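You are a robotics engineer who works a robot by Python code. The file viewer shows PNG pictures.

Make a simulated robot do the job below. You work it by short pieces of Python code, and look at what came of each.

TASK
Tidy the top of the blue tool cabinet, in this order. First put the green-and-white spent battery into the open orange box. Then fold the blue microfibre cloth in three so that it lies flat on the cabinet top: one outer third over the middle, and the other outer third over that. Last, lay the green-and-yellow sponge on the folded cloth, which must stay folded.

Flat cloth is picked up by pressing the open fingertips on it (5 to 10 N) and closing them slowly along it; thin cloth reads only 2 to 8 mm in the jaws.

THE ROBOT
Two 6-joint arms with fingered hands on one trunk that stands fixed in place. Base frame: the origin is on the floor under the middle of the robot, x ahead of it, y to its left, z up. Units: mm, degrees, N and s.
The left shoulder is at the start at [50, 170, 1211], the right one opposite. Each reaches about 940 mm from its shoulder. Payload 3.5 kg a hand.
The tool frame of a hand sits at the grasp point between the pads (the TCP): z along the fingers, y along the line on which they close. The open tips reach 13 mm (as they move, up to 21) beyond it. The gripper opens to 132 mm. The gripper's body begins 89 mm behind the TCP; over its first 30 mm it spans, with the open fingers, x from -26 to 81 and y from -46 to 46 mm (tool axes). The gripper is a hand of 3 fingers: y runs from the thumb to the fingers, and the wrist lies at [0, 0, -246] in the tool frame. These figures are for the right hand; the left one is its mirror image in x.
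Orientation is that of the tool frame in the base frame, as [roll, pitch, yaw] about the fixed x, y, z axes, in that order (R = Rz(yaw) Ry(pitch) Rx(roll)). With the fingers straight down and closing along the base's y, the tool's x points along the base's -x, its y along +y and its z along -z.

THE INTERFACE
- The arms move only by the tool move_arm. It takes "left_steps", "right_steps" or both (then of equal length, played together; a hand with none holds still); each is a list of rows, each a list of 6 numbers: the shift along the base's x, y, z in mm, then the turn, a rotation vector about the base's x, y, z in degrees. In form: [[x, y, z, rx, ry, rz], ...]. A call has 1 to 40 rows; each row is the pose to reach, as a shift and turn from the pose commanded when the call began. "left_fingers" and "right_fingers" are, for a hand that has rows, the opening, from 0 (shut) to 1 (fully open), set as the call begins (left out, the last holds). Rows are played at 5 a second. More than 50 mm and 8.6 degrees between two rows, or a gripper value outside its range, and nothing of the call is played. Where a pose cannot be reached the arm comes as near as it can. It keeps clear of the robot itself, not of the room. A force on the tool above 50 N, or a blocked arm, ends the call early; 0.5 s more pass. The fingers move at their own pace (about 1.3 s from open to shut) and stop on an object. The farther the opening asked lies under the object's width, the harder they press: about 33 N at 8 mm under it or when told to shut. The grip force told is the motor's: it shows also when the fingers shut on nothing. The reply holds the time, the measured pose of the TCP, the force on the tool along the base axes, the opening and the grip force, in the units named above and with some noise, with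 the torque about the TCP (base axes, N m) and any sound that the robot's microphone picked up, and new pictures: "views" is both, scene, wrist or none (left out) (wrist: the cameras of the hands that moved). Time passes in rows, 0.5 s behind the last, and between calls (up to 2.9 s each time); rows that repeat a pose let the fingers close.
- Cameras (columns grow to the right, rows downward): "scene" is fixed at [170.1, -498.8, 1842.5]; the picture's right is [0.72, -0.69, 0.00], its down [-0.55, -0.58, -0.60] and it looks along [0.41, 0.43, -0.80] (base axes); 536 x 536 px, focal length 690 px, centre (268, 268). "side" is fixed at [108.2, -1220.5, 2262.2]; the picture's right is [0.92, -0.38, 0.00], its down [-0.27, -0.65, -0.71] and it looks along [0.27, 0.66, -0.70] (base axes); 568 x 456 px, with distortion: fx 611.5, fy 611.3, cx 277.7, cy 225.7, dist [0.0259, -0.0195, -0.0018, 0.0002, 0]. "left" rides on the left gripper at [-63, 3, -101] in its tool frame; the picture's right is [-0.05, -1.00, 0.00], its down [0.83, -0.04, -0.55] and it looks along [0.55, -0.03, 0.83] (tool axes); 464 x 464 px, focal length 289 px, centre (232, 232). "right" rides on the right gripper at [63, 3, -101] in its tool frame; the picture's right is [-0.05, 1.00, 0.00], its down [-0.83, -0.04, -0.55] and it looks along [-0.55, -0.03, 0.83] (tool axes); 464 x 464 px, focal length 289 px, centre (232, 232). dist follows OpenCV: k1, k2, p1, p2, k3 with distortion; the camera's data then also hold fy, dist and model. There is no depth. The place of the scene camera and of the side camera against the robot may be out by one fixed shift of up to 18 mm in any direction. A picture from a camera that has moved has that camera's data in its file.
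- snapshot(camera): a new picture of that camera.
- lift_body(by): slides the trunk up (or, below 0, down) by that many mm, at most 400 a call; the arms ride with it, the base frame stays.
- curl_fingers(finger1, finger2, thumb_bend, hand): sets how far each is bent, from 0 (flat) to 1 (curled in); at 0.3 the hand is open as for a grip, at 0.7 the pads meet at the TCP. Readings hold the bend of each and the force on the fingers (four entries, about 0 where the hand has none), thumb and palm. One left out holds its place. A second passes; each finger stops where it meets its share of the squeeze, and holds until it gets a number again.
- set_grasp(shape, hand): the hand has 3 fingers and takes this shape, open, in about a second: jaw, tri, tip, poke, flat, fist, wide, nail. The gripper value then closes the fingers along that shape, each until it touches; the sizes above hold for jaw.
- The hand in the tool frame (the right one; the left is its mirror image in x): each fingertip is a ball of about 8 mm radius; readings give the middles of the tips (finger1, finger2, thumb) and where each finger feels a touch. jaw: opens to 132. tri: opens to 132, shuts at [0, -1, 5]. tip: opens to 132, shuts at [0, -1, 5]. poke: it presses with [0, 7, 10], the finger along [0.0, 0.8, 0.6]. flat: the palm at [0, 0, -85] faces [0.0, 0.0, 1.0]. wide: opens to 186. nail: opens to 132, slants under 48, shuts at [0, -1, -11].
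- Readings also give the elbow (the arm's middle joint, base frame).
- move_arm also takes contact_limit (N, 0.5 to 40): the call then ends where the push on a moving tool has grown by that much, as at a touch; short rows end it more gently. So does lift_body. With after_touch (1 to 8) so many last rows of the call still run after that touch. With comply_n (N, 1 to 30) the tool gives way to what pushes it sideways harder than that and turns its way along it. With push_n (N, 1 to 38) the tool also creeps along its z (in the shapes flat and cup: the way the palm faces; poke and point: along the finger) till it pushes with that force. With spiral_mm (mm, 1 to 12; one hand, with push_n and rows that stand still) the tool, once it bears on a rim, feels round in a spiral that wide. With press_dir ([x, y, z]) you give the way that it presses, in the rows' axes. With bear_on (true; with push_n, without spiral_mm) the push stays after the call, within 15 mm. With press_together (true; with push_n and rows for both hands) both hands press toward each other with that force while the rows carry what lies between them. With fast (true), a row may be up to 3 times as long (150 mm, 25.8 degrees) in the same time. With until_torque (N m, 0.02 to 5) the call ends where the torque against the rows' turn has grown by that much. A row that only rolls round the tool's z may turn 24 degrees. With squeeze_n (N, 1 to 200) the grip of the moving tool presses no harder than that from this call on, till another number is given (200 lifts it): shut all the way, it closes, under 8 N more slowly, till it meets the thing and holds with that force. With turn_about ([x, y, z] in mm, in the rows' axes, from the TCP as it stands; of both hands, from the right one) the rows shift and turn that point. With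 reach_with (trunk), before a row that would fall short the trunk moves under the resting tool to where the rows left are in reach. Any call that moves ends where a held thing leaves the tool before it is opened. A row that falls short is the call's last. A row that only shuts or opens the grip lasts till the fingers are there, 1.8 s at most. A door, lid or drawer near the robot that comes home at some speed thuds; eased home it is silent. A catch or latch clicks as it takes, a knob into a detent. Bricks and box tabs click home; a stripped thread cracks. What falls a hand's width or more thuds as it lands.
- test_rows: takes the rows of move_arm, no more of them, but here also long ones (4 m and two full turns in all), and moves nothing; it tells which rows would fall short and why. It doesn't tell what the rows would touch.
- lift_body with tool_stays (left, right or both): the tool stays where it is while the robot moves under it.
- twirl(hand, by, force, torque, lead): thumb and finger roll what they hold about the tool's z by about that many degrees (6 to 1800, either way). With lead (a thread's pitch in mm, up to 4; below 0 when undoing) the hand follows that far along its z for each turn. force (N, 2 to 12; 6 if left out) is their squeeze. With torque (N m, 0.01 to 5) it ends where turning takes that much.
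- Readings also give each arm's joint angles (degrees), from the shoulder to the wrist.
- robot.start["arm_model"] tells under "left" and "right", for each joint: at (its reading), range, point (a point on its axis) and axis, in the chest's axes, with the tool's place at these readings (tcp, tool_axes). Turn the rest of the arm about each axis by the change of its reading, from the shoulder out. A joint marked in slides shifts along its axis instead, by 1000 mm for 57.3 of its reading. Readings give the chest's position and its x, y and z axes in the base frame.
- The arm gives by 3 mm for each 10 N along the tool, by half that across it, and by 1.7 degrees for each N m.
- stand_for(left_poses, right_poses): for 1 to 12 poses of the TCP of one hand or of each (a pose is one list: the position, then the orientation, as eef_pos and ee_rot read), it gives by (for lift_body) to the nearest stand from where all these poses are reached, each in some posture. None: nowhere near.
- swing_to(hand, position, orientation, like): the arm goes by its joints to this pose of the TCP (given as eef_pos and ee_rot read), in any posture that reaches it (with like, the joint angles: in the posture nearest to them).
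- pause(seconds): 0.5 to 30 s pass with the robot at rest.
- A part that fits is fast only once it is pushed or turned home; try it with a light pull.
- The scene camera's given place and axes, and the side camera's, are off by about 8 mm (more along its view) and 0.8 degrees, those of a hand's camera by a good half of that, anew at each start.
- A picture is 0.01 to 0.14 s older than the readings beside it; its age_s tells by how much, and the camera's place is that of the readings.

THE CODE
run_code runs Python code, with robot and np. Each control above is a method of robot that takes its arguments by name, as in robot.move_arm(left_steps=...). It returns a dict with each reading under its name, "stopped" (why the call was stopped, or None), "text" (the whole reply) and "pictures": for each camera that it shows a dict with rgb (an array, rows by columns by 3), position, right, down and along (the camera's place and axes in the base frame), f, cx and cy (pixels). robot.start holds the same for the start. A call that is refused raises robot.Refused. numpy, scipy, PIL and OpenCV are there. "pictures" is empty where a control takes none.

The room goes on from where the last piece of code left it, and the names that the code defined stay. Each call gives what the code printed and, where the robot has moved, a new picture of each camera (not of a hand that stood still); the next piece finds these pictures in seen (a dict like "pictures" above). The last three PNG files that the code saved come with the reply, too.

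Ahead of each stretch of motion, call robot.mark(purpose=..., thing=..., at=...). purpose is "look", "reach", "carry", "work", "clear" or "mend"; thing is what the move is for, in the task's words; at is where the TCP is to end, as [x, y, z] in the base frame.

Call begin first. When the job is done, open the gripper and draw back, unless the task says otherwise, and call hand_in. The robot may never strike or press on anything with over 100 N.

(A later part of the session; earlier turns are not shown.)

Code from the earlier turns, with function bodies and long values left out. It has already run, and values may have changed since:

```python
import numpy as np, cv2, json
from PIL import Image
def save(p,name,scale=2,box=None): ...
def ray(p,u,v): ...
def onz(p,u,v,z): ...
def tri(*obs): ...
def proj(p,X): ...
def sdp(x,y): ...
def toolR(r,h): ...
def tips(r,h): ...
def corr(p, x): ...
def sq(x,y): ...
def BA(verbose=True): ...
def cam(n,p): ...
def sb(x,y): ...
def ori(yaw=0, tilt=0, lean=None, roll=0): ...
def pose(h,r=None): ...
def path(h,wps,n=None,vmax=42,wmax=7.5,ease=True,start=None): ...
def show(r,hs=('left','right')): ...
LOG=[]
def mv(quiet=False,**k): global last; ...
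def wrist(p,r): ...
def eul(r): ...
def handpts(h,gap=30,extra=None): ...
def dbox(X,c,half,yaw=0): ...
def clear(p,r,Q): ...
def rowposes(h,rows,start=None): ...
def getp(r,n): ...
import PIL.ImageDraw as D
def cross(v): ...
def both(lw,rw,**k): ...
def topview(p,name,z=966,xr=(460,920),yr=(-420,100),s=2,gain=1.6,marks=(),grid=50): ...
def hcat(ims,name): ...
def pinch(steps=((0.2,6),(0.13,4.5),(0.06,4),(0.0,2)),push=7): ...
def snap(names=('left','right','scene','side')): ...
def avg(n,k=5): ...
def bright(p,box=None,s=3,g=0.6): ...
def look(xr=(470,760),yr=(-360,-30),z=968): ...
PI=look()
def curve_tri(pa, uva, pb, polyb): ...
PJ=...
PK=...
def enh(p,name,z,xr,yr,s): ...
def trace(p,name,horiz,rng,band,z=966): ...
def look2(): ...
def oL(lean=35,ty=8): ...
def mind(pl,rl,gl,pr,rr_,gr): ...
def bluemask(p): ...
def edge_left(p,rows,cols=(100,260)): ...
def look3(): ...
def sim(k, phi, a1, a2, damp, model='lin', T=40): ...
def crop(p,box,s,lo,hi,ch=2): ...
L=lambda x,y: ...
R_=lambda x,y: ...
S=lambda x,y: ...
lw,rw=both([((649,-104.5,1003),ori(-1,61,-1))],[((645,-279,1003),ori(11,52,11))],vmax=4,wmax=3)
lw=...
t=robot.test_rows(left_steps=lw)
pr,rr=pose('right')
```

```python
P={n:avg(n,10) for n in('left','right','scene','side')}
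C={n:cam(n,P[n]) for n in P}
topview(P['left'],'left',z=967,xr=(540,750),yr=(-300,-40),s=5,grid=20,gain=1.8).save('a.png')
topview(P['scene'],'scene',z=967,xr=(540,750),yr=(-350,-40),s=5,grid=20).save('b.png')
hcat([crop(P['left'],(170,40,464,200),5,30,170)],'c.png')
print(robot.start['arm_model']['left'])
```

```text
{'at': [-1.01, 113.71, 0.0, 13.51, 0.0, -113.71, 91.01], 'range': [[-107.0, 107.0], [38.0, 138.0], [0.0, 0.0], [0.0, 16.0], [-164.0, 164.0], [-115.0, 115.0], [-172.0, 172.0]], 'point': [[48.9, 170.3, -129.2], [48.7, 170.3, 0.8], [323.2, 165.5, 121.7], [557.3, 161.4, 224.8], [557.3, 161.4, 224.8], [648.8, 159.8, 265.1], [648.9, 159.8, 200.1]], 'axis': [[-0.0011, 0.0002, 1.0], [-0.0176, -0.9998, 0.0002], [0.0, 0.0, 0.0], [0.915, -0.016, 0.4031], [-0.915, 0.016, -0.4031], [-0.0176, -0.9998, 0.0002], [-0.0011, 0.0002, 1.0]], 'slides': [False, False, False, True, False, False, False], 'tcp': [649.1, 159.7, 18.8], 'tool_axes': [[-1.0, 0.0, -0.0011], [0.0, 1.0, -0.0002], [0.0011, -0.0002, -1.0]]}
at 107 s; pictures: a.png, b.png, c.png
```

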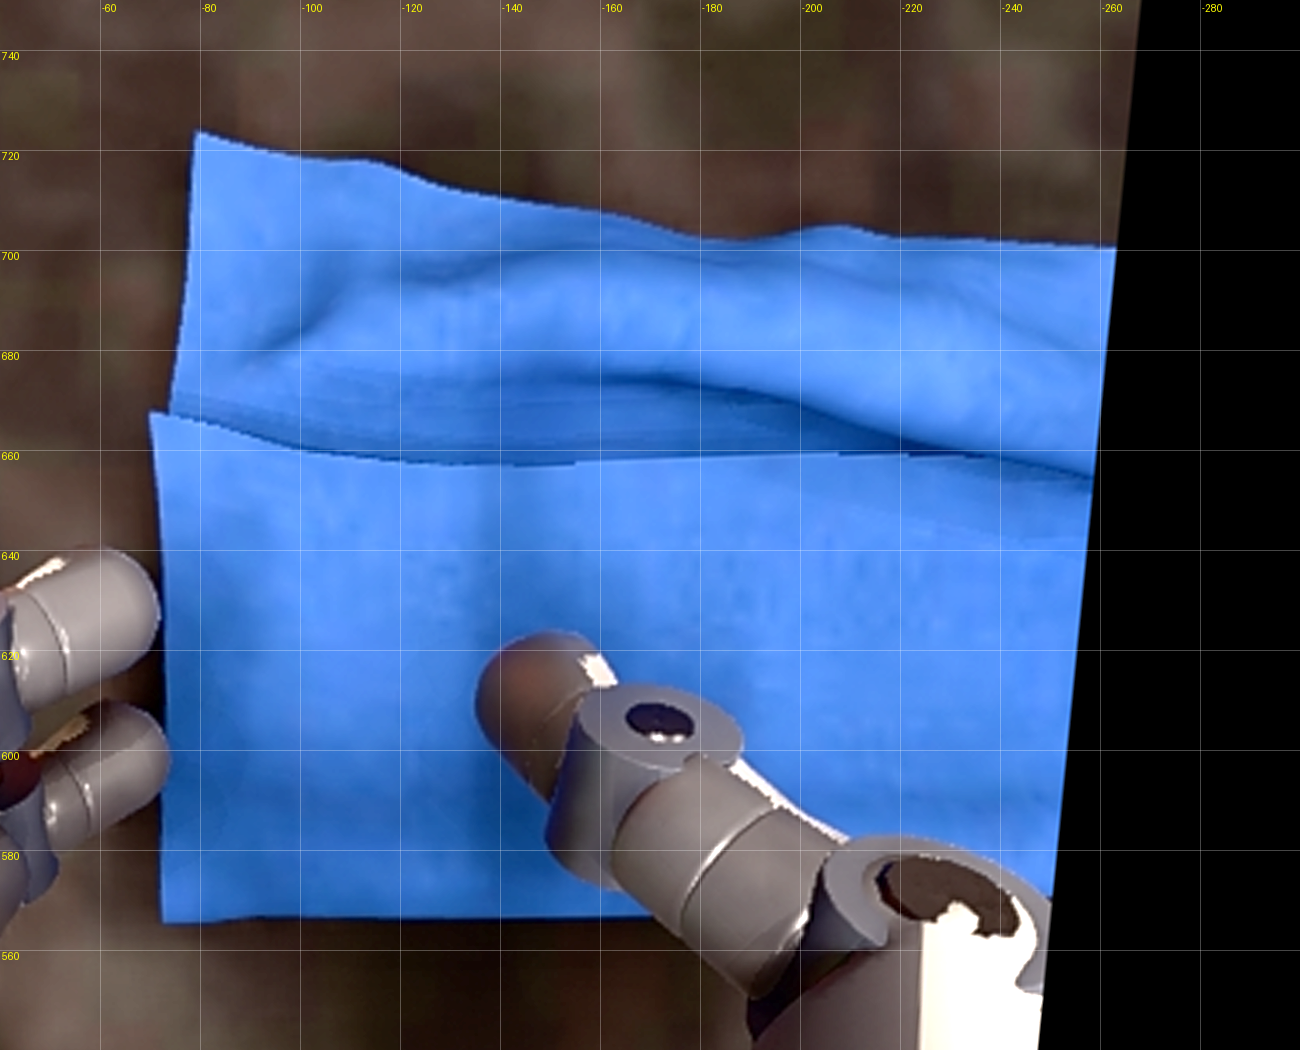

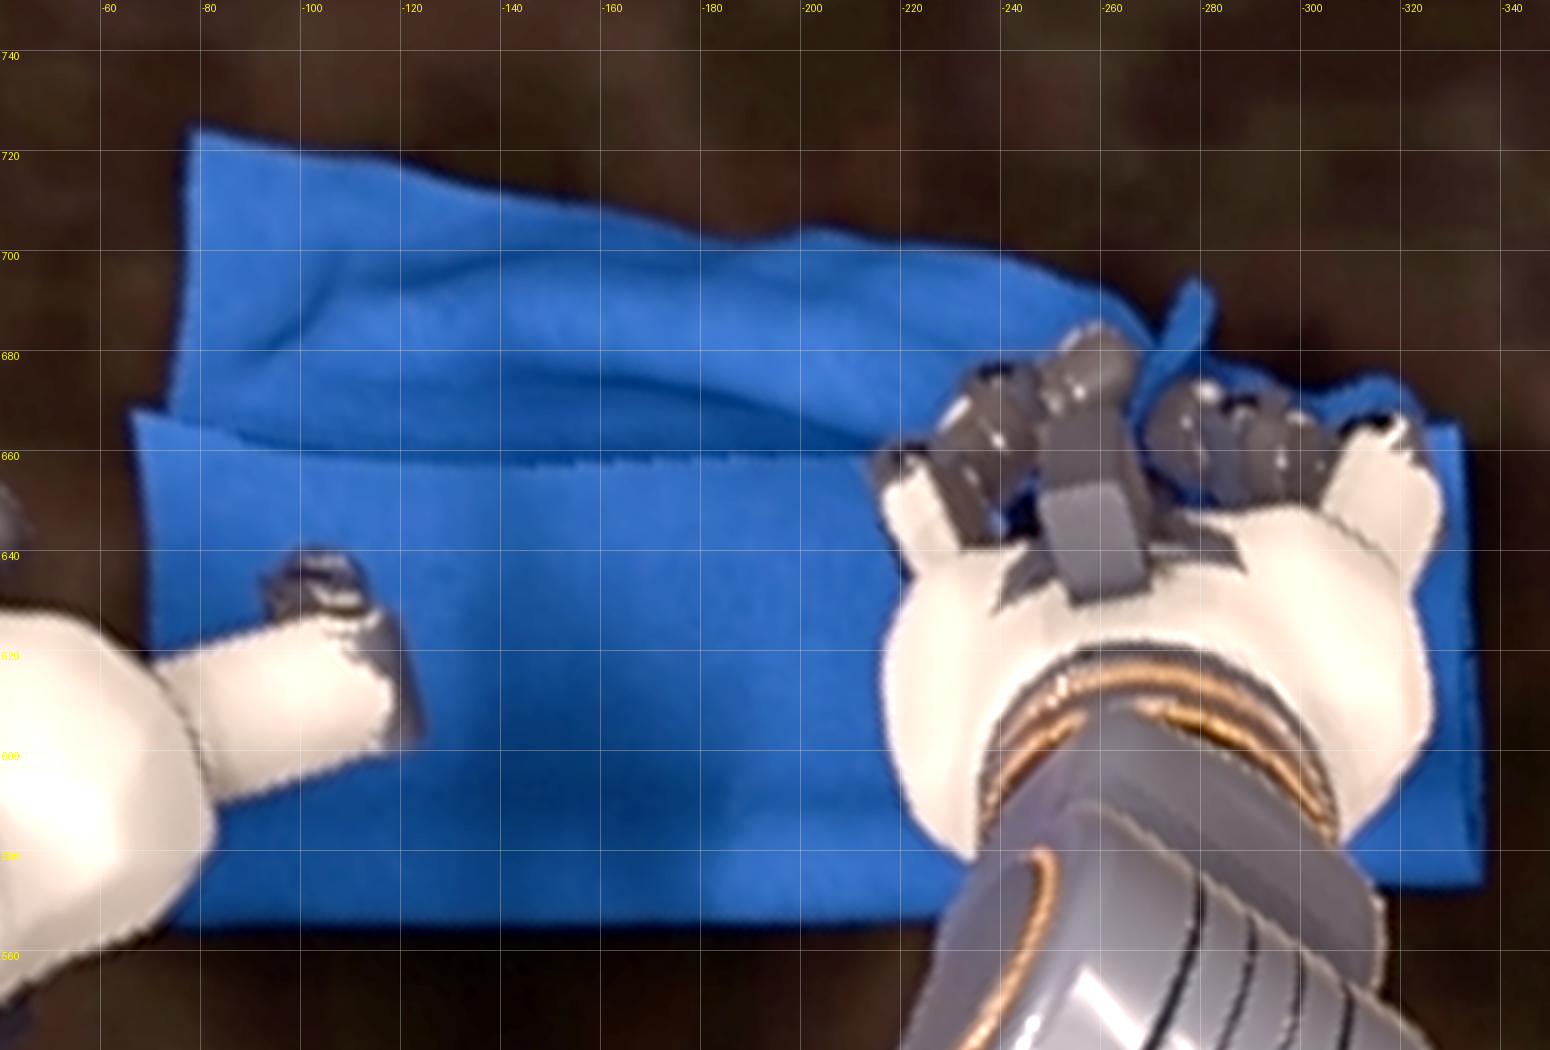

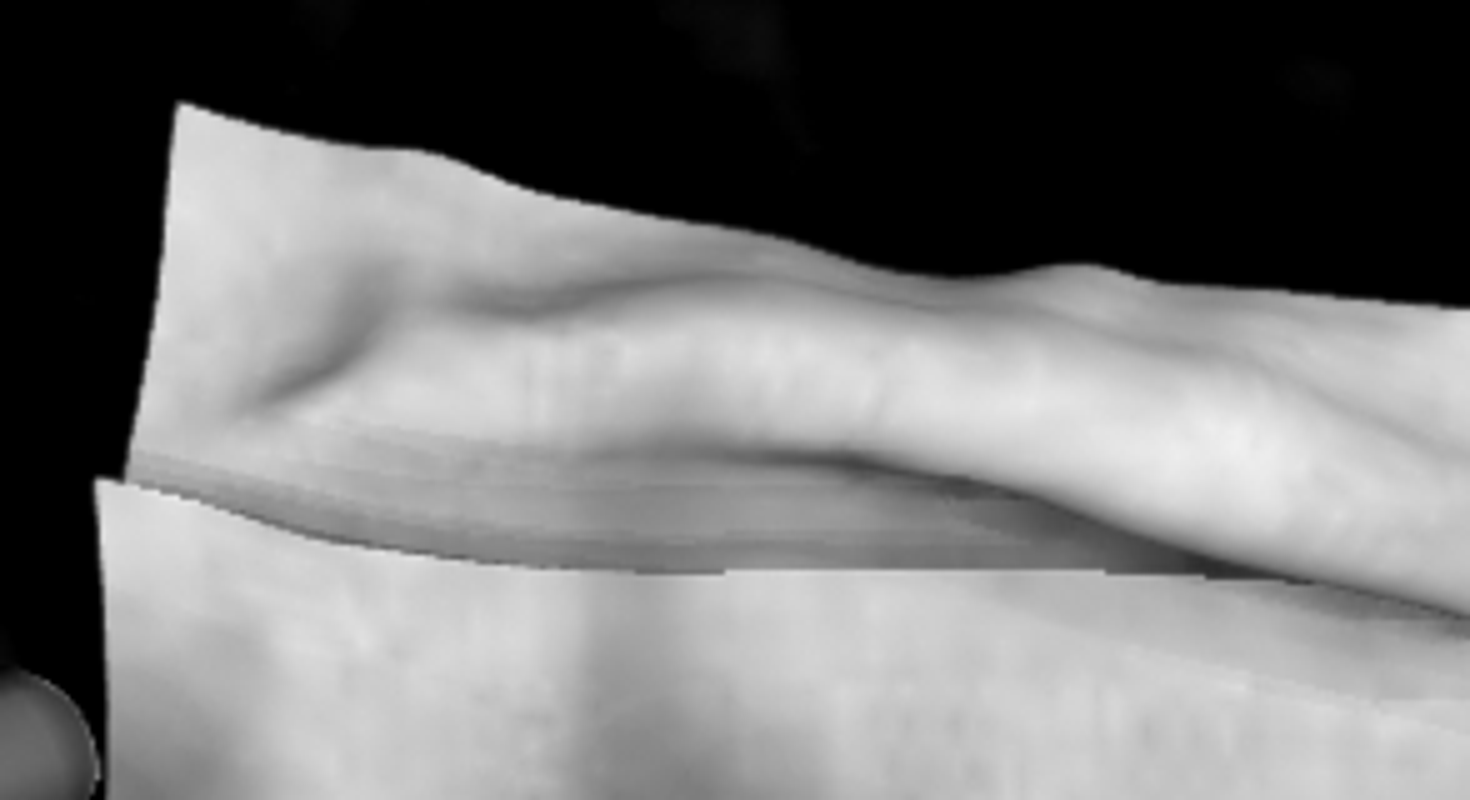

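```python
def haspic(v,d=0):
    if isinstance(v,dict):
        if 'rgb' in v: return 1
        if d<3: return sum(haspic(x,d+1) for x in v.values())
    if isinstance(v,(list,tuple)) and d<3 and len(v)<500: return sum(haspic(x,d+1) for x in v)
    return 0
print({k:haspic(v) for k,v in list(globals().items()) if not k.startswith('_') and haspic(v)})
import os;print([(f,os.path.getsize(f)) for f in os.listdir('.')])
for i,r in enumerate(LOG): print(i,r['clock'],np.round(r['left_eef_pos']),np.round(r['left_ee_rot']),r['left_finger_gap'],'|',np.round(r['right_eef_pos']),np.round(r['right_ee_rot']),r['right_finger_gap'],len(r['pictures']))
```

```text
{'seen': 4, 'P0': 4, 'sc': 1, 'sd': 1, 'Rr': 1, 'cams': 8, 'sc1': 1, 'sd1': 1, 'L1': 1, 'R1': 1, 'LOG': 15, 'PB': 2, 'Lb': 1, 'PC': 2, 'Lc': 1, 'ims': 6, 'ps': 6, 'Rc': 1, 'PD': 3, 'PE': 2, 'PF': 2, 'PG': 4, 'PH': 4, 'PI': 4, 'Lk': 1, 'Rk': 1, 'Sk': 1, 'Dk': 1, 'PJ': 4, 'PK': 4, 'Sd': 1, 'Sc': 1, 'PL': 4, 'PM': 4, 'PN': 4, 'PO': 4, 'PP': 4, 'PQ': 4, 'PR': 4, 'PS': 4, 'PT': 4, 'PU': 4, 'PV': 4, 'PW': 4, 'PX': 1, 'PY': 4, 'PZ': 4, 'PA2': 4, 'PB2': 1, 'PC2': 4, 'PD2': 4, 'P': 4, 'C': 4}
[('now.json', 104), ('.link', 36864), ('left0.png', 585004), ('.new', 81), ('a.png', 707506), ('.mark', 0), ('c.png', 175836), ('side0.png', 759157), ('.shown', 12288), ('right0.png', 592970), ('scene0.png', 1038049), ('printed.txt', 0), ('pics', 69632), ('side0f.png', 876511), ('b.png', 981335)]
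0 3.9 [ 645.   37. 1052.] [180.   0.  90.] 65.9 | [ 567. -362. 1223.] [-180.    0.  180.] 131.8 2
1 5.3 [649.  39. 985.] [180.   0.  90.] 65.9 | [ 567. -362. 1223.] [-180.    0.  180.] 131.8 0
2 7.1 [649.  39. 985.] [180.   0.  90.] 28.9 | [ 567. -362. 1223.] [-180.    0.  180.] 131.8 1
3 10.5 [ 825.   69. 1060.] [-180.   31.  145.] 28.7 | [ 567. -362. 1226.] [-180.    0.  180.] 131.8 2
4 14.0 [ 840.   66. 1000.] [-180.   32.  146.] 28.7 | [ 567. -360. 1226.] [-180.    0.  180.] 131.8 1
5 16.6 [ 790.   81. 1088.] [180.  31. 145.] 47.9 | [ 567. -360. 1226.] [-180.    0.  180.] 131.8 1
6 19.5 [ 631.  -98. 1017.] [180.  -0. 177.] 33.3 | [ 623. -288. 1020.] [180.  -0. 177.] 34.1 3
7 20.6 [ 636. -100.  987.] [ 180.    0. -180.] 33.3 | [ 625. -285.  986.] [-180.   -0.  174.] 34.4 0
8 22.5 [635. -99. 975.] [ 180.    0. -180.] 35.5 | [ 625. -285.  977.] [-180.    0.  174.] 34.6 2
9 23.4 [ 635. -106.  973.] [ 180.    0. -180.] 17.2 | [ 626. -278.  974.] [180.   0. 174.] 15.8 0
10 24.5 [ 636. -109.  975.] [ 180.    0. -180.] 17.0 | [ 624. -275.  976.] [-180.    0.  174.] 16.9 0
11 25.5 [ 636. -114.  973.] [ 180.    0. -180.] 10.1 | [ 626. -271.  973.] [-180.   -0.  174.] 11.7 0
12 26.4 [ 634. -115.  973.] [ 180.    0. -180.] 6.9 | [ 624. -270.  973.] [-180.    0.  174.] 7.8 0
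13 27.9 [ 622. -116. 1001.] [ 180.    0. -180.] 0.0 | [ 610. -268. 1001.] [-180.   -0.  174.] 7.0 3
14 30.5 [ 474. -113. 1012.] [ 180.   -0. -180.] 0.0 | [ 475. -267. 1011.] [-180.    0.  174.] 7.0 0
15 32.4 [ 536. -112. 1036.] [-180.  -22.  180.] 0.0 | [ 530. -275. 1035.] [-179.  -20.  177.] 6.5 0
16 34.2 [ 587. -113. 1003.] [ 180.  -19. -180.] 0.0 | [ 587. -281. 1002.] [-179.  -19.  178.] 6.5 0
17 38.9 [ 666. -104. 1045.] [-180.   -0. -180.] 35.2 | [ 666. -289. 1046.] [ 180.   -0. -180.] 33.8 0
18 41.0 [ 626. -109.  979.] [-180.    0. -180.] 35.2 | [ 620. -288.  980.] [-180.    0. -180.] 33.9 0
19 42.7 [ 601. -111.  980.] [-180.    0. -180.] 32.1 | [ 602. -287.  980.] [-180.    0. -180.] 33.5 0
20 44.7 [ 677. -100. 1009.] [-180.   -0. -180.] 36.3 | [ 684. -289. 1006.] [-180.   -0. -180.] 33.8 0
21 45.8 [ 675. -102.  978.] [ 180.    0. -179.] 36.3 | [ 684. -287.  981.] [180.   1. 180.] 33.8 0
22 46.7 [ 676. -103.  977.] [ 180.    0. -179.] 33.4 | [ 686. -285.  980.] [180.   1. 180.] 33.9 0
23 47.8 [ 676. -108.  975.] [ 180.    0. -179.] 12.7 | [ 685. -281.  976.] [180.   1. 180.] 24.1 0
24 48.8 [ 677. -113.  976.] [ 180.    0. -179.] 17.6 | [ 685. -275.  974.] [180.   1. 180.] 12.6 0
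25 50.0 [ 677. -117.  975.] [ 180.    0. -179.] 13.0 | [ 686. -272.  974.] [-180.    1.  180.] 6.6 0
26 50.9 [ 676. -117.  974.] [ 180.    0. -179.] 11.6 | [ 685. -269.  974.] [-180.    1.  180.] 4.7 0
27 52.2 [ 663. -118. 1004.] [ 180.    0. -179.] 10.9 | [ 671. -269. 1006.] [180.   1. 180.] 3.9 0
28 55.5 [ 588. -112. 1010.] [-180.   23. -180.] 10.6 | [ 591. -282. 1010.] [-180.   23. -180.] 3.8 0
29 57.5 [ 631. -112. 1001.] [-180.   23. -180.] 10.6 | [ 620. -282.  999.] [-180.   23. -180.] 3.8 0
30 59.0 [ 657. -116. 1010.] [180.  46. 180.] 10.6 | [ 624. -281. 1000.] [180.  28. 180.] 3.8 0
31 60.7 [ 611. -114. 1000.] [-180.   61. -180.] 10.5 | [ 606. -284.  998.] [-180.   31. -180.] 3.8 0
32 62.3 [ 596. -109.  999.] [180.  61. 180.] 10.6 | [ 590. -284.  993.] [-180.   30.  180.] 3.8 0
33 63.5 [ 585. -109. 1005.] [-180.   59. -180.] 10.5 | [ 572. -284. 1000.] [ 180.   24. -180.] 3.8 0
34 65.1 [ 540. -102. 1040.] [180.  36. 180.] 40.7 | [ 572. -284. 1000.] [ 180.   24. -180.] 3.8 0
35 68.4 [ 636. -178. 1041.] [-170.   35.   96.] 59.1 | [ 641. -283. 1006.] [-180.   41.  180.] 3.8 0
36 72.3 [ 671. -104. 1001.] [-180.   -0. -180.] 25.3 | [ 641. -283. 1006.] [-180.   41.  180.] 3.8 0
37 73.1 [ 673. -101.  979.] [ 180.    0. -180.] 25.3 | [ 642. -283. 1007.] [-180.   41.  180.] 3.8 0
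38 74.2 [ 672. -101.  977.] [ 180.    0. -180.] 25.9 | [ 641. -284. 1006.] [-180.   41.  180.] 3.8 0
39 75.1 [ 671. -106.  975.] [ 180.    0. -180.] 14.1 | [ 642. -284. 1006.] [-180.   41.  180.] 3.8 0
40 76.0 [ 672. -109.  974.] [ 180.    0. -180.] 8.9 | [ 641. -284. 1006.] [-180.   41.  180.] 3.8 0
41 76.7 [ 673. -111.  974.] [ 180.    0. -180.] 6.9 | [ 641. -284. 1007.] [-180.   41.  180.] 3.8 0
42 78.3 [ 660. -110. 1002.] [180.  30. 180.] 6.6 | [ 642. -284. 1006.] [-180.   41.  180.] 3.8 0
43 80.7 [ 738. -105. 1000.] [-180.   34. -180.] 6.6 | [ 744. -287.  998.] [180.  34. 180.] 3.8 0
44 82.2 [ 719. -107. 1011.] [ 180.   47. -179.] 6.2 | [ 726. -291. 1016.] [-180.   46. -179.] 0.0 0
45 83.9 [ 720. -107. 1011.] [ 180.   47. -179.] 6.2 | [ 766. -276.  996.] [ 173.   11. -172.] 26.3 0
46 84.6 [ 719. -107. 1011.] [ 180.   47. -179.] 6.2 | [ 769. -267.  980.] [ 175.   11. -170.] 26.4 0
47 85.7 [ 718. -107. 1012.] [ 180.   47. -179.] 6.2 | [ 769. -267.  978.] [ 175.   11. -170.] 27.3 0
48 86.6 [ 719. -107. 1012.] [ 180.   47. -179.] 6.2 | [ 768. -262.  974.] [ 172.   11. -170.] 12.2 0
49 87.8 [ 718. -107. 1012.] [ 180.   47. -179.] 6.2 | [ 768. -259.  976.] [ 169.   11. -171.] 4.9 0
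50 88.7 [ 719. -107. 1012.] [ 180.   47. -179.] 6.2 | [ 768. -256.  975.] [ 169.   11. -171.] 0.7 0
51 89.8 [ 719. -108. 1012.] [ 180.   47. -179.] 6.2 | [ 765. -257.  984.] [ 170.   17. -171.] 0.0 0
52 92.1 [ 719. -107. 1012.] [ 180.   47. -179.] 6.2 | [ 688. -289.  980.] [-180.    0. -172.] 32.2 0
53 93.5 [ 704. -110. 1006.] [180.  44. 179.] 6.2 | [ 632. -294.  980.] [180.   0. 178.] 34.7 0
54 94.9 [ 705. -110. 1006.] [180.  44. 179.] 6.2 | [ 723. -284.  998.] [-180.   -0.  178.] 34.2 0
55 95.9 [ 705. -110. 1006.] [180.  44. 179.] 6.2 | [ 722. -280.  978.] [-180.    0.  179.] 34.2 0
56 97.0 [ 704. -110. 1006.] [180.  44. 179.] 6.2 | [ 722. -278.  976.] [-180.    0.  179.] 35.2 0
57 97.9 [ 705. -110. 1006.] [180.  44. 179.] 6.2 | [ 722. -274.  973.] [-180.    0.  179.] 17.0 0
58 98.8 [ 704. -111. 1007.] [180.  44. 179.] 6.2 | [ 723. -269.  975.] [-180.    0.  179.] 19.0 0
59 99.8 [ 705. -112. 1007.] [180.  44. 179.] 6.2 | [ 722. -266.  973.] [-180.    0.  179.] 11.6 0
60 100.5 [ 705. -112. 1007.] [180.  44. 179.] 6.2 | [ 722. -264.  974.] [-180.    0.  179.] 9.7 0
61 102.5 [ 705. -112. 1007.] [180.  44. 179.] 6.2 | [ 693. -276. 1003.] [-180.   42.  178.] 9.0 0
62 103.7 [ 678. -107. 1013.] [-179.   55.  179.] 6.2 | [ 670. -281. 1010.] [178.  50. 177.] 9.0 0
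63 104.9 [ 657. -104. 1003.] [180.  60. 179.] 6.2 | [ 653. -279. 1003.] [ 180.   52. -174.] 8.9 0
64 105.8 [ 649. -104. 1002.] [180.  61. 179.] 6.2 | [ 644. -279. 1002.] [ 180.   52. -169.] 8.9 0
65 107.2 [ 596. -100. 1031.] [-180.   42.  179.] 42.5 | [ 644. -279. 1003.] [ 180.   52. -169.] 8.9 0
at 107 s; pictures: none, as the robot has not moved
```

```python
names=['PD','PE','PF','PG','PH','PI','PJ','PK','PL','PM','PN','PO','PP','PQ','PR','PS','PT','PU','PV','PW']
ims_=[]
for n in names:
    Pn=globals()[n]
    if 'side' in Pn:
        im=bright(Pn['side'],(240,215,375,335),3,0.6);D.Draw(im).text((4,4),n,fill='yellow');ims_.append(im)
W,H=ims_[0].size
o=Image.new('RGB',(W*4,H*((len(ims_)+3)//4)))
for i,im in enumerate(ims_):o.paste(im,(i%4*W,i//4*H))
o.save('a.png');print(o.size)
```

```text
(1620, 1800)
at 107 s; pictures: a.png
```

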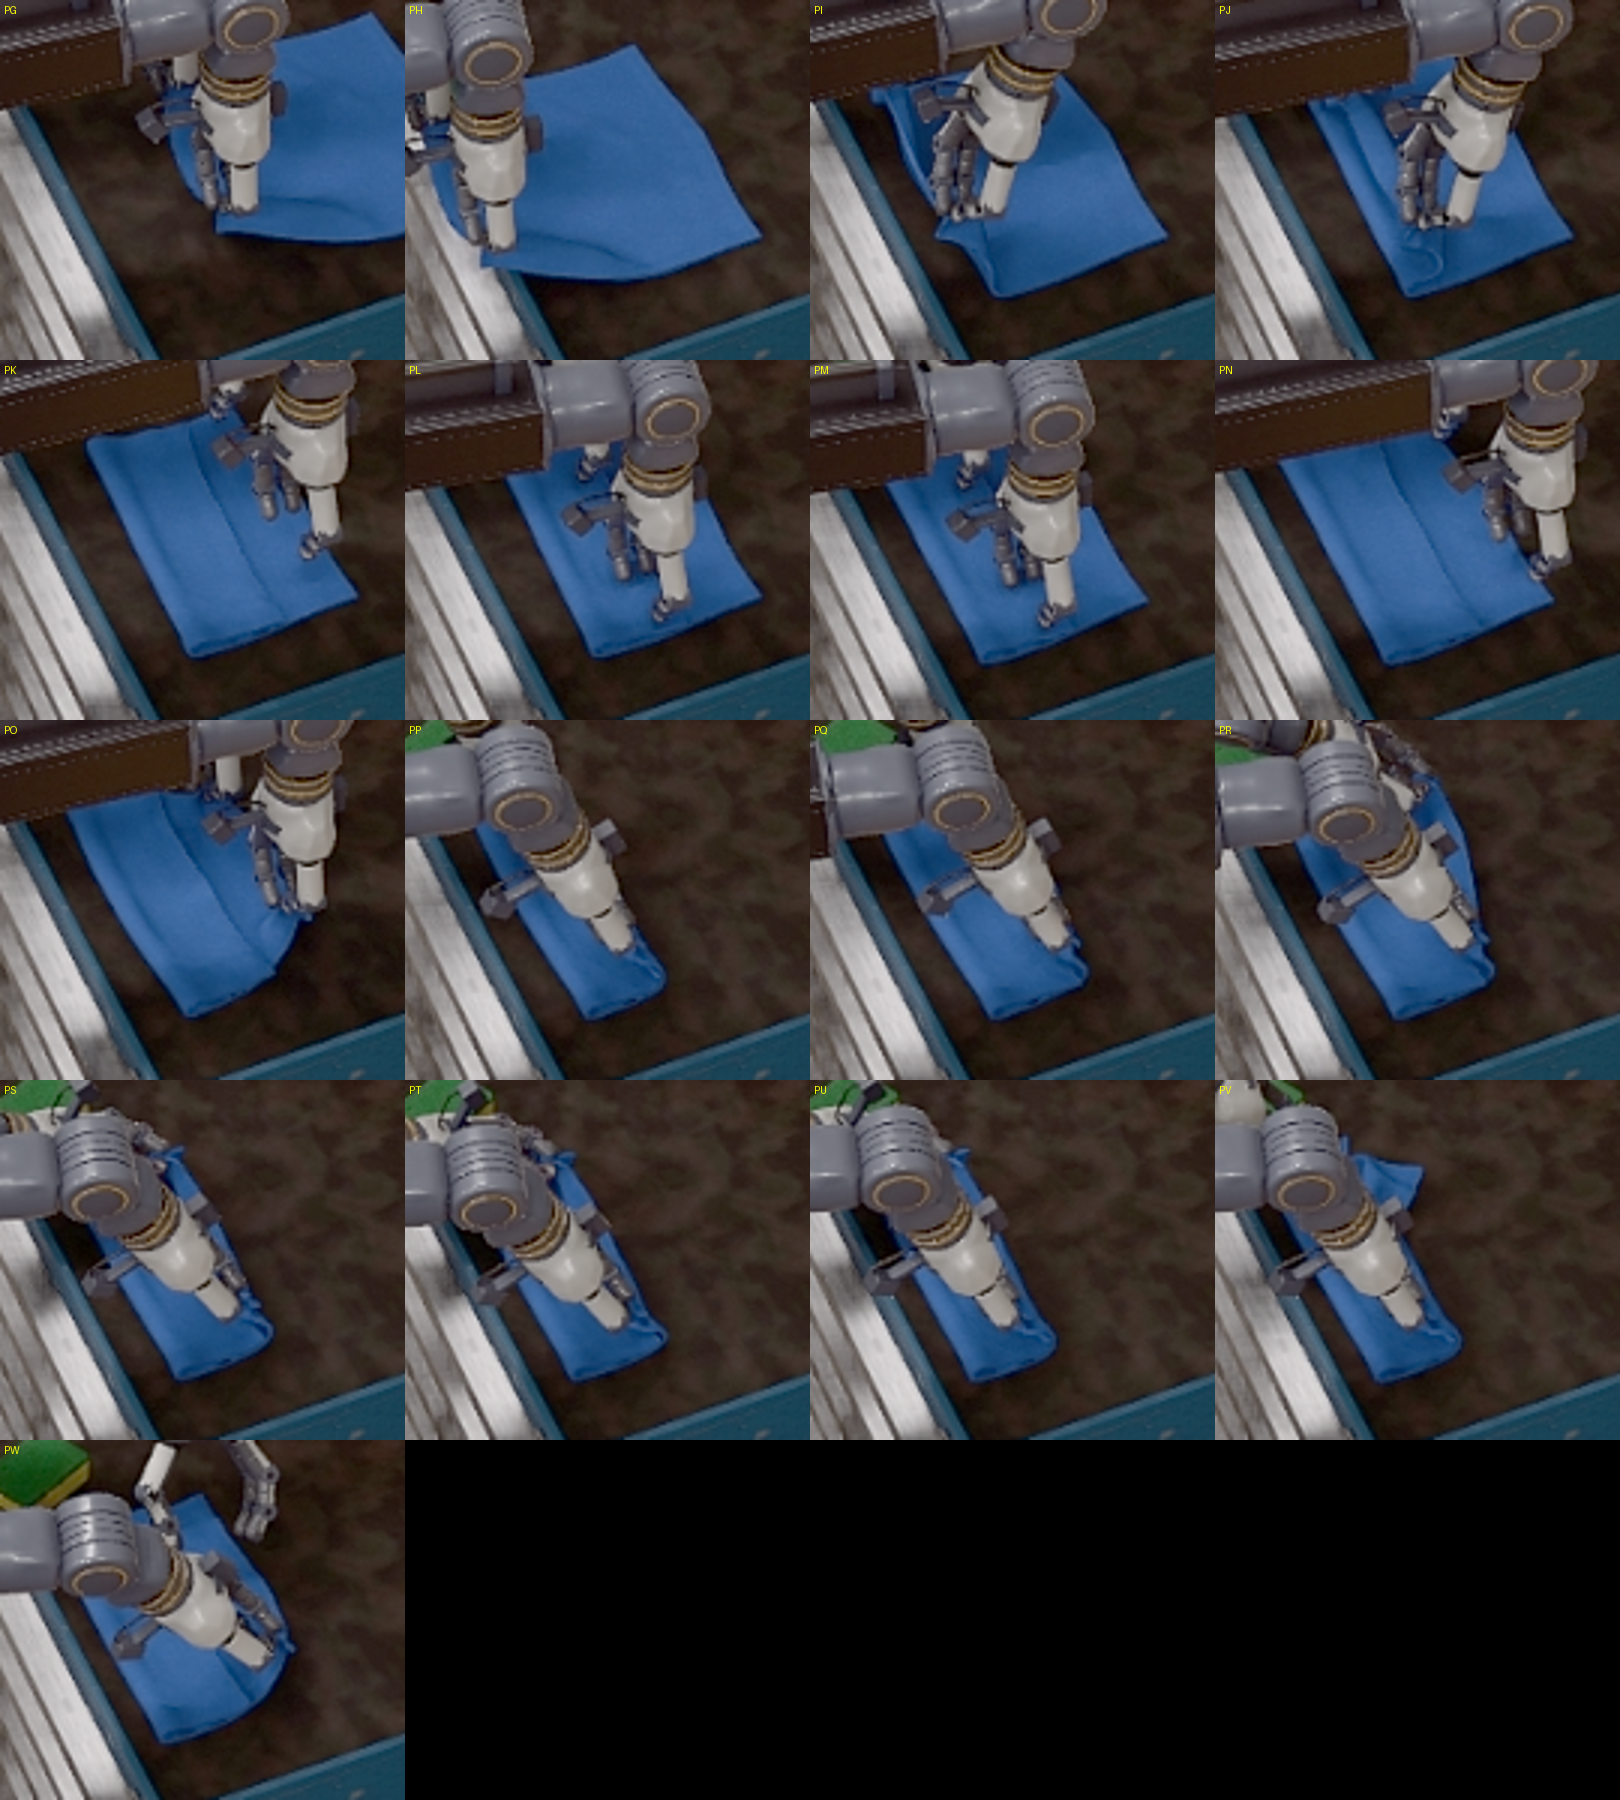

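```python
hcat([bright(P['right'],(200,100,464,260),5,0.5)],'a.png')
hcat([bright(P['side'],(290,225,355,315),10,0.6),bright(P['scene'],(320,250,450,400),6,0.6)],'b.png')
# hem silhouette in scene picture from blue mask
def bluemask(p):
    a=np.asarray(p['rgb'],float);return (a[...,2]-a[...,0]>35)&(a[...,2]>a[...,1]+15)
m=bluemask(P['scene']);hs=[]
for u_ in range(345,425,3):
    vs=np.where(m[250:400,u_])[0]
    if len(vs): hs.append((u_+.5,250+vs.min()))
m=bluemask(P['side']);hd=[]
for v_ in range(234,290,2):
    us=np.where(m[v_,300:360])[0]
    if len(us): hd.append((301+us.max(),v_+.5))
for q in hs: print(q,curve_tri(C['scene'],q,C['side'],hd))
```

```text
(345.5, np.int64(260)) (array([729.8, -80.6, 956.8]), np.float64(0.9))
(348.5, np.int64(264)) (array([721.3, -93.6, 966.4]), np.float64(0.0))
(351.5, np.int64(267)) (array([ 715.9, -104. ,  973.6]), np.float64(0.0))
(354.5, np.int64(270)) (array([ 715.1, -111. ,  973.2]), np.float64(0.0))
(357.5, np.int64(273)) (array([ 714.9, -117.6,  972.1]), np.float64(0.0))
(360.5, np.int64(276)) (array([ 715.1, -123.9,  970.3]), np.float64(0.0))
(363.5, np.int64(281)) (array([ 711.8, -133.2,  969.5]), np.float64(0.0))
(366.5, np.int64(284)) (array([ 711.2, -139.9,  968.9]), np.float64(0.0))
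(369.5, np.int64(288)) (array([ 712.5, -145.8,  963.1]), np.float64(0.0))
(372.5, np.int64(291)) (array([ 707.4, -155.3,  969.9]), np.float64(0.0))
(375.5, np.int64(294)) (array([ 704.7, -163.2,  972.8]), np.float64(0.0))
(378.5, np.int64(298)) (array([ 707.2, -168.4,  965. ]), np.float64(0.0))
(381.5, np.int64(302)) (array([ 703.1, -177.3,  967.9]), np.float64(0.0))
(384.5, np.int64(306)) (array([ 703.8, -183.6,  963.1]), np.float64(0.0))
(387.5, np.int64(308)) (array([ 700.9, -190.9,  968.7]), np.float64(0.0))
(390.5, np.int64(310)) (array([ 698.3, -198. ,  973.8]), np.float64(0.0))
(393.5, np.int64(311)) (array([ 693.3, -205.9,  985.2]), np.float64(0.0))
(396.5, np.int64(314)) (array([ 700.2, -208.3,  972.3]), np.float64(0.0))
(399.5, np.int64(317)) (array([ 695.7, -216.7,  978.5]), np.float64(0.0))
(402.5, np.int64(320)) (array([ 692.8, -224. ,  981.7]), np.float64(0.0))
(405.5, np.int64(323)) (array([ 692.7, -230. ,  980.5]), np.float64(0.0))
(408.5, np.int64(326)) (array([ 691.9, -236.3,  980.6]), np.float64(0.0))
(411.5, np.int64(329)) (array([ 687.7, -244.1,  986.1]), np.float64(0.0))
(414.5, np.int64(333)) (array([ 683.2, -252.4,  990.1]), np.float64(0.0))
(417.5, np.int64(337)) (array([ 678.9, -260.6,  993.8]), np.float64(0.0))
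(420.5, np.int64(342)) (array([ 674.5, -269.1,  995.5]), np.float64(0.0))
(423.5, np.int64(349)) (array([ 674.3, -276.8,  985.8]), np.float64(0.0))
at 107 s; pictures: a.png, b.png
```

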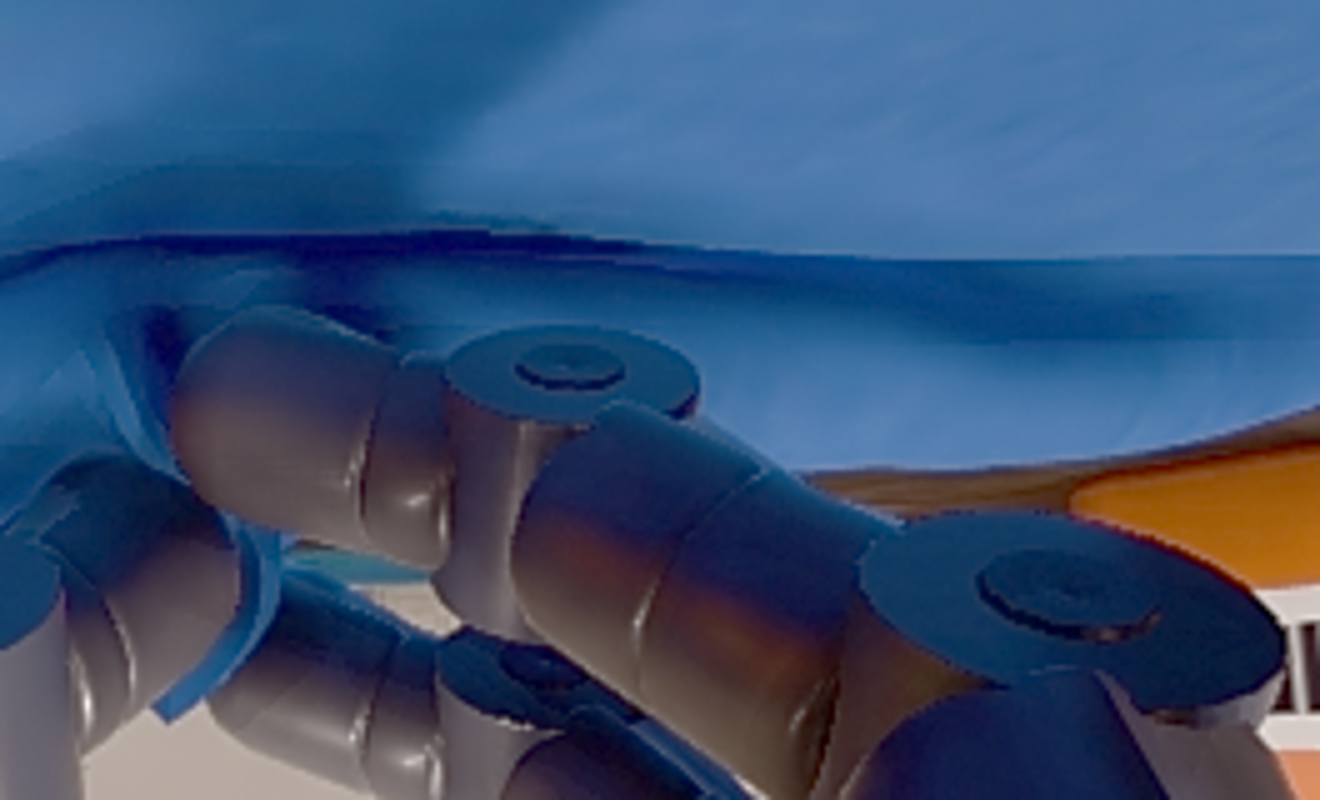

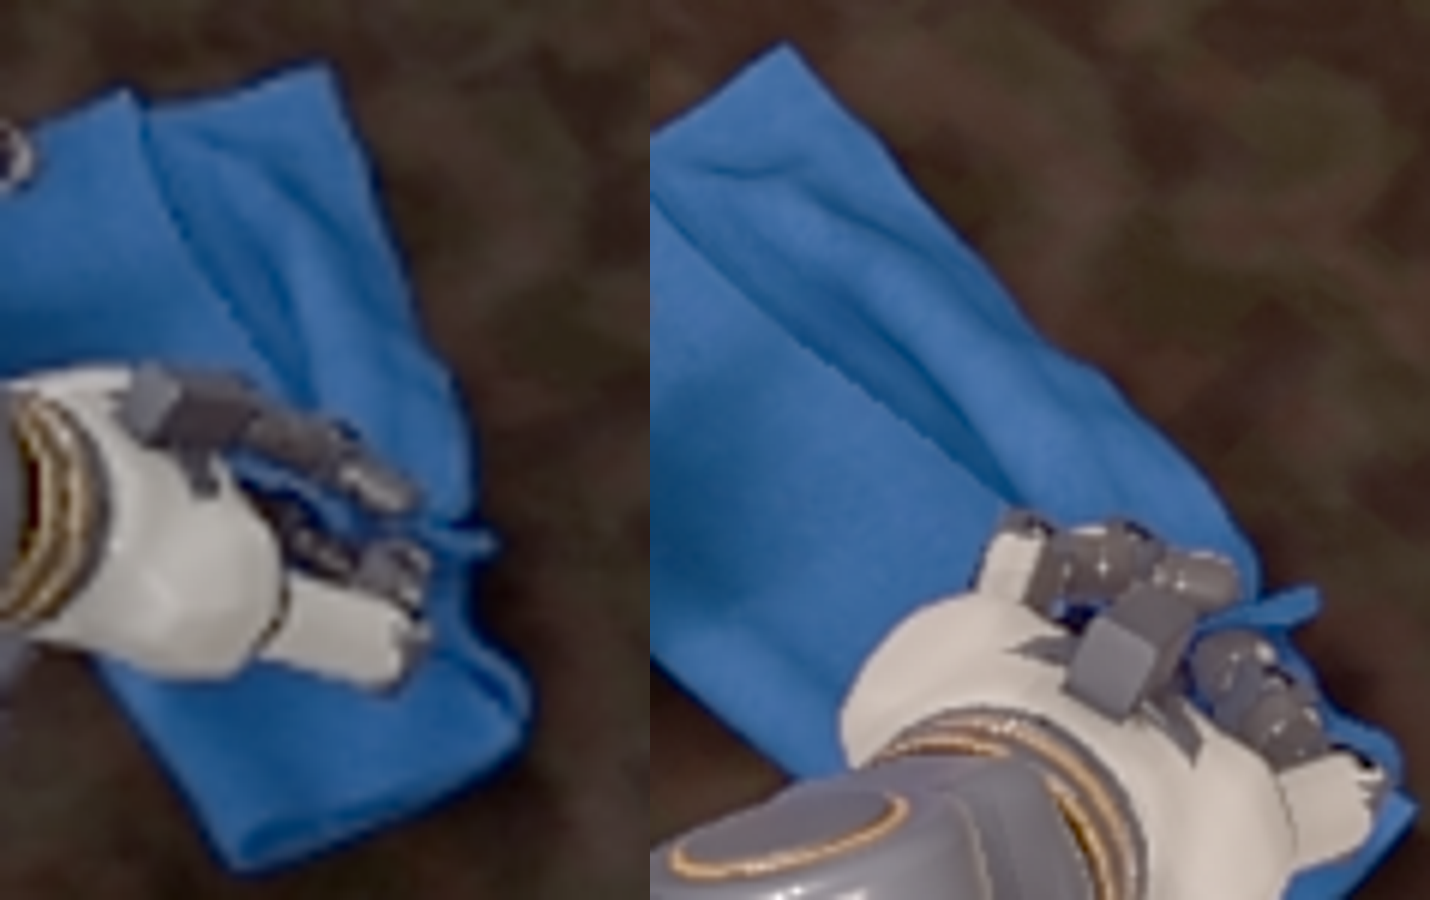

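```python
hcat([topview(PK['left'],'left',z=967,xr=(490,730),yr=(-200,-40),s=4,grid=20),topview(PK['right'],'right',z=967,xr=(490,730),yr=(-360,-180),s=4,grid=20)],'a.png')
hcat([topview(PK['scene'],'scene',z=967,xr=(490,730),yr=(-360,-40),s=4,grid=20)],'b.png')
hcat([bright(PI['right'],(0,0,464,330),1.7,0.55),bright(PJ['right'],(0,0,464,330),1.7,0.55)],'c.png')
```

```text
at 107 s; pictures: a.png, b.png, c.png
```

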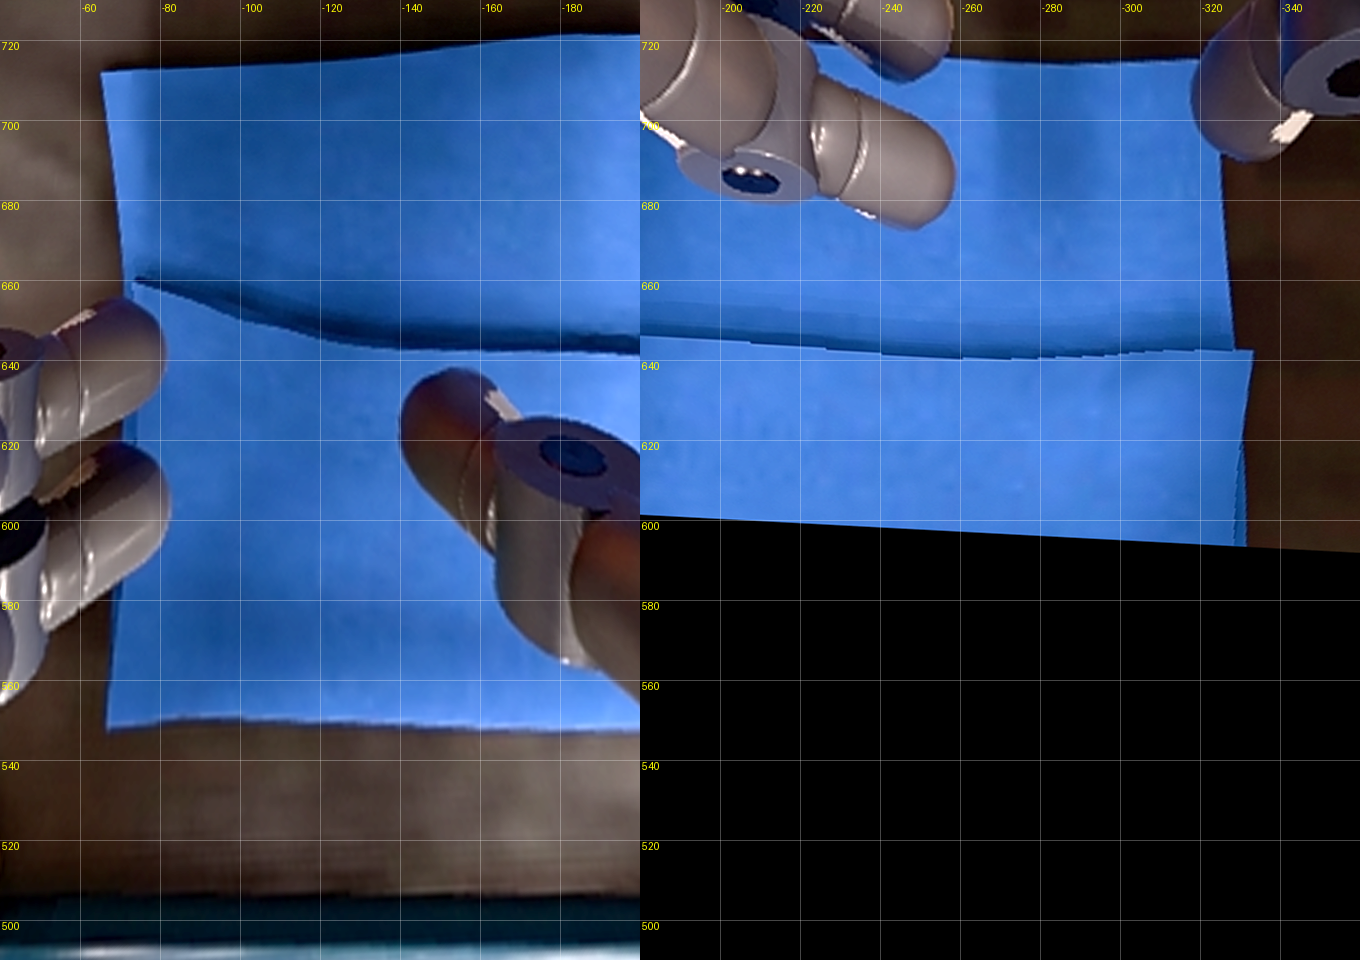

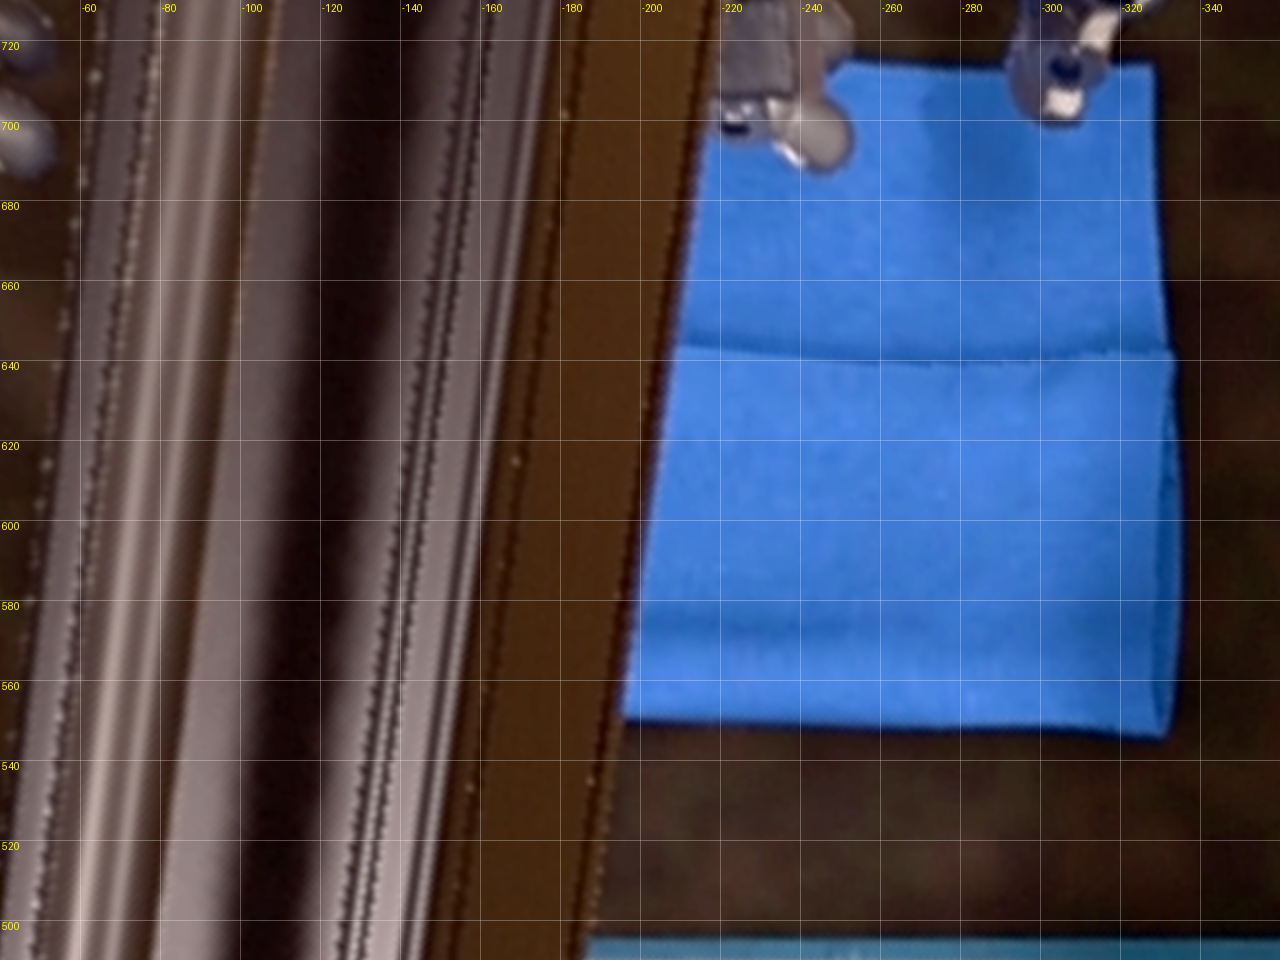

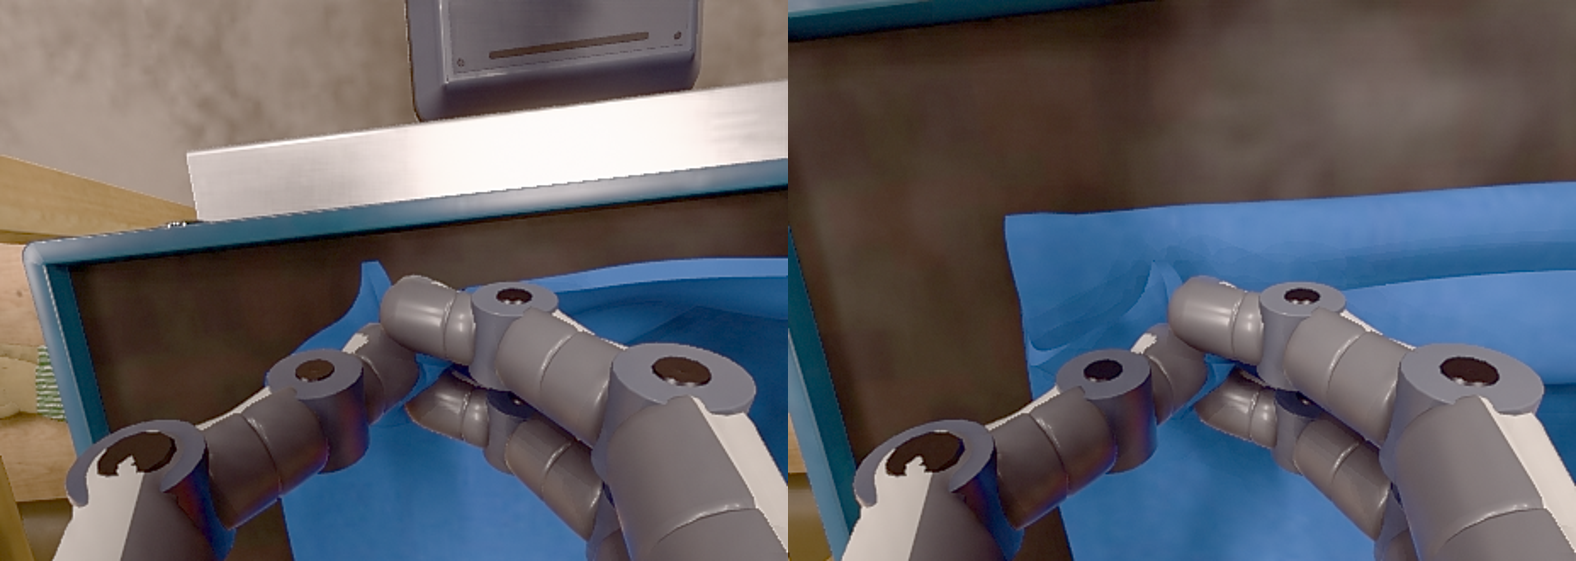

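```python
print([ (LOG[i]['left_finger_gap'],LOG[i]['left_fingertips']) for i in (0,5,35,36,34)])
print([ (LOG[i]['right_finger_gap'],LOG[i]['right_fingertips']) for i in (0,45)])
print([(i,LOG[i]['left_eef_pos'],LOG[i]['left_contact_force'],LOG[i]['right_eef_pos'],LOG[i]['right_contact_force']) for i in (18,19,52,53)])
robot.mark(purpose="mend",thing="blue microfibre cloth",at=[724,-283,983])
rw=path('right',[((672,-280,1008),ori(4,38,4)),((705,-282,998),ori(0,14,0)),((724,-283,983),ori(0,0,0))],vmax=16,wmax=7)
t=robot.test_rows(right_steps=rw);print(len(rw),t['text'])
if 'every row' in t['text']:
    r=mv(right_steps=rw)
    P={n:avg(n,4) for n in('left','right','scene','side')}
    hcat([topview(P['left'],'left',z=967,xr=(540,770),yr=(-280,-40),s=3,grid=20,gain=1.8),topview(P['right'],'right',z=967,xr=(540,770),yr=(-360,-160),s=3,grid=20,gain=1.8)],'a.png')
    hcat([bright(P['side'],(275,220,375,315),7,0.6),topview(P['scene'],'scene',z=967,xr=(540,770),yr=(-360,-40),s=2.8,grid=20)],'c.png')
```

```text
[(65.9, [[-12.0, 41.1, 5.2], [12.4, 41.4, 5.9], [-0.1, -42.4, 4.6]]), (47.9, [[-11.2, 31.7, 4.9], [12.2, 30.8, 3.9], [-0.1, -33.2, 3.9]]), (59.1, [[-11.1, 37.9, 4.9], [11.8, 37.4, 5.1], [0.7, -39.0, 3.9]]), (25.3, [[-12.2, 19.9, 4.5], [12.1, 20.6, 4.6], [-0.6, -21.6, 3.4]]), (40.7, [[-12.2, 28.3, 5.1], [12.0, 28.4, 4.9], [0.5, -29.0, 3.7]])]
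[(131.8, [[11.9, 73.8, 5.0], [-12.2, 74.4, 4.6], [-0.4, -75.9, 3.5]]), (26.3, [[12.6, 20.9, 5.3], [-11.9, 20.7, 5.0], [0.0, -21.6, 4.6]])]
[(18, [625.9, -109.1, 979.0], [1.2, 0.2, 3.9], [619.5, -287.8, 980.1], [0.6, 0.7, 1.8]), (19, [601.1, -110.6, 980.5], [0.6, 0.6, 1.2], [601.6, -287.0, 980.4], [0.8, 0.1, 3.3]), (52, [718.6, -107.3, 1012.0], [-0.6, 0.1, 0.1], [687.7, -289.1, 980.2], [0.4, 0.1, 3.2]), (53, [704.5, -110.3, 1006.3], [0.6, 0.9, -0.1], [632.4, -294.3, 979.6], [-0.1, -0.5, 2.0])]
9 every row is in reach
right fingertips at the last pose, as now bent (base frame): [[712.0, -277.0, 981.0], [736.0, -275.0, 980.0], [724.0, -288.0, 983.0]]
t 109.4 stopped: None
right {'eef_pos': [724.7, -283.6, 983.3], 'ee_rot': [180.0, -0.4, -179.7], 'contact_force': [0.4, 0.3, -0.1], 'wrist_torque': [-0.05, 0.01, 0.01], 'finger_gap': 8.6, 'finger_force': 33.0, 'bend': [0.72, 0.71, 0.69], 'finger forces': [0.0, 0.0, 0.0, 0.1, 0.0, 0.0], 'fingertips': [[11.6, 5.4, 1.9], [-12.1, 7.1, 3.7], [0.9, -4.6, 0.0]], 'joint angles': [9.5, 91.7, 0.0, 15.1, -0.1, -92.0, -99.8]}
at 110 s; pictures: scene, right, side, a.png, c.png
```

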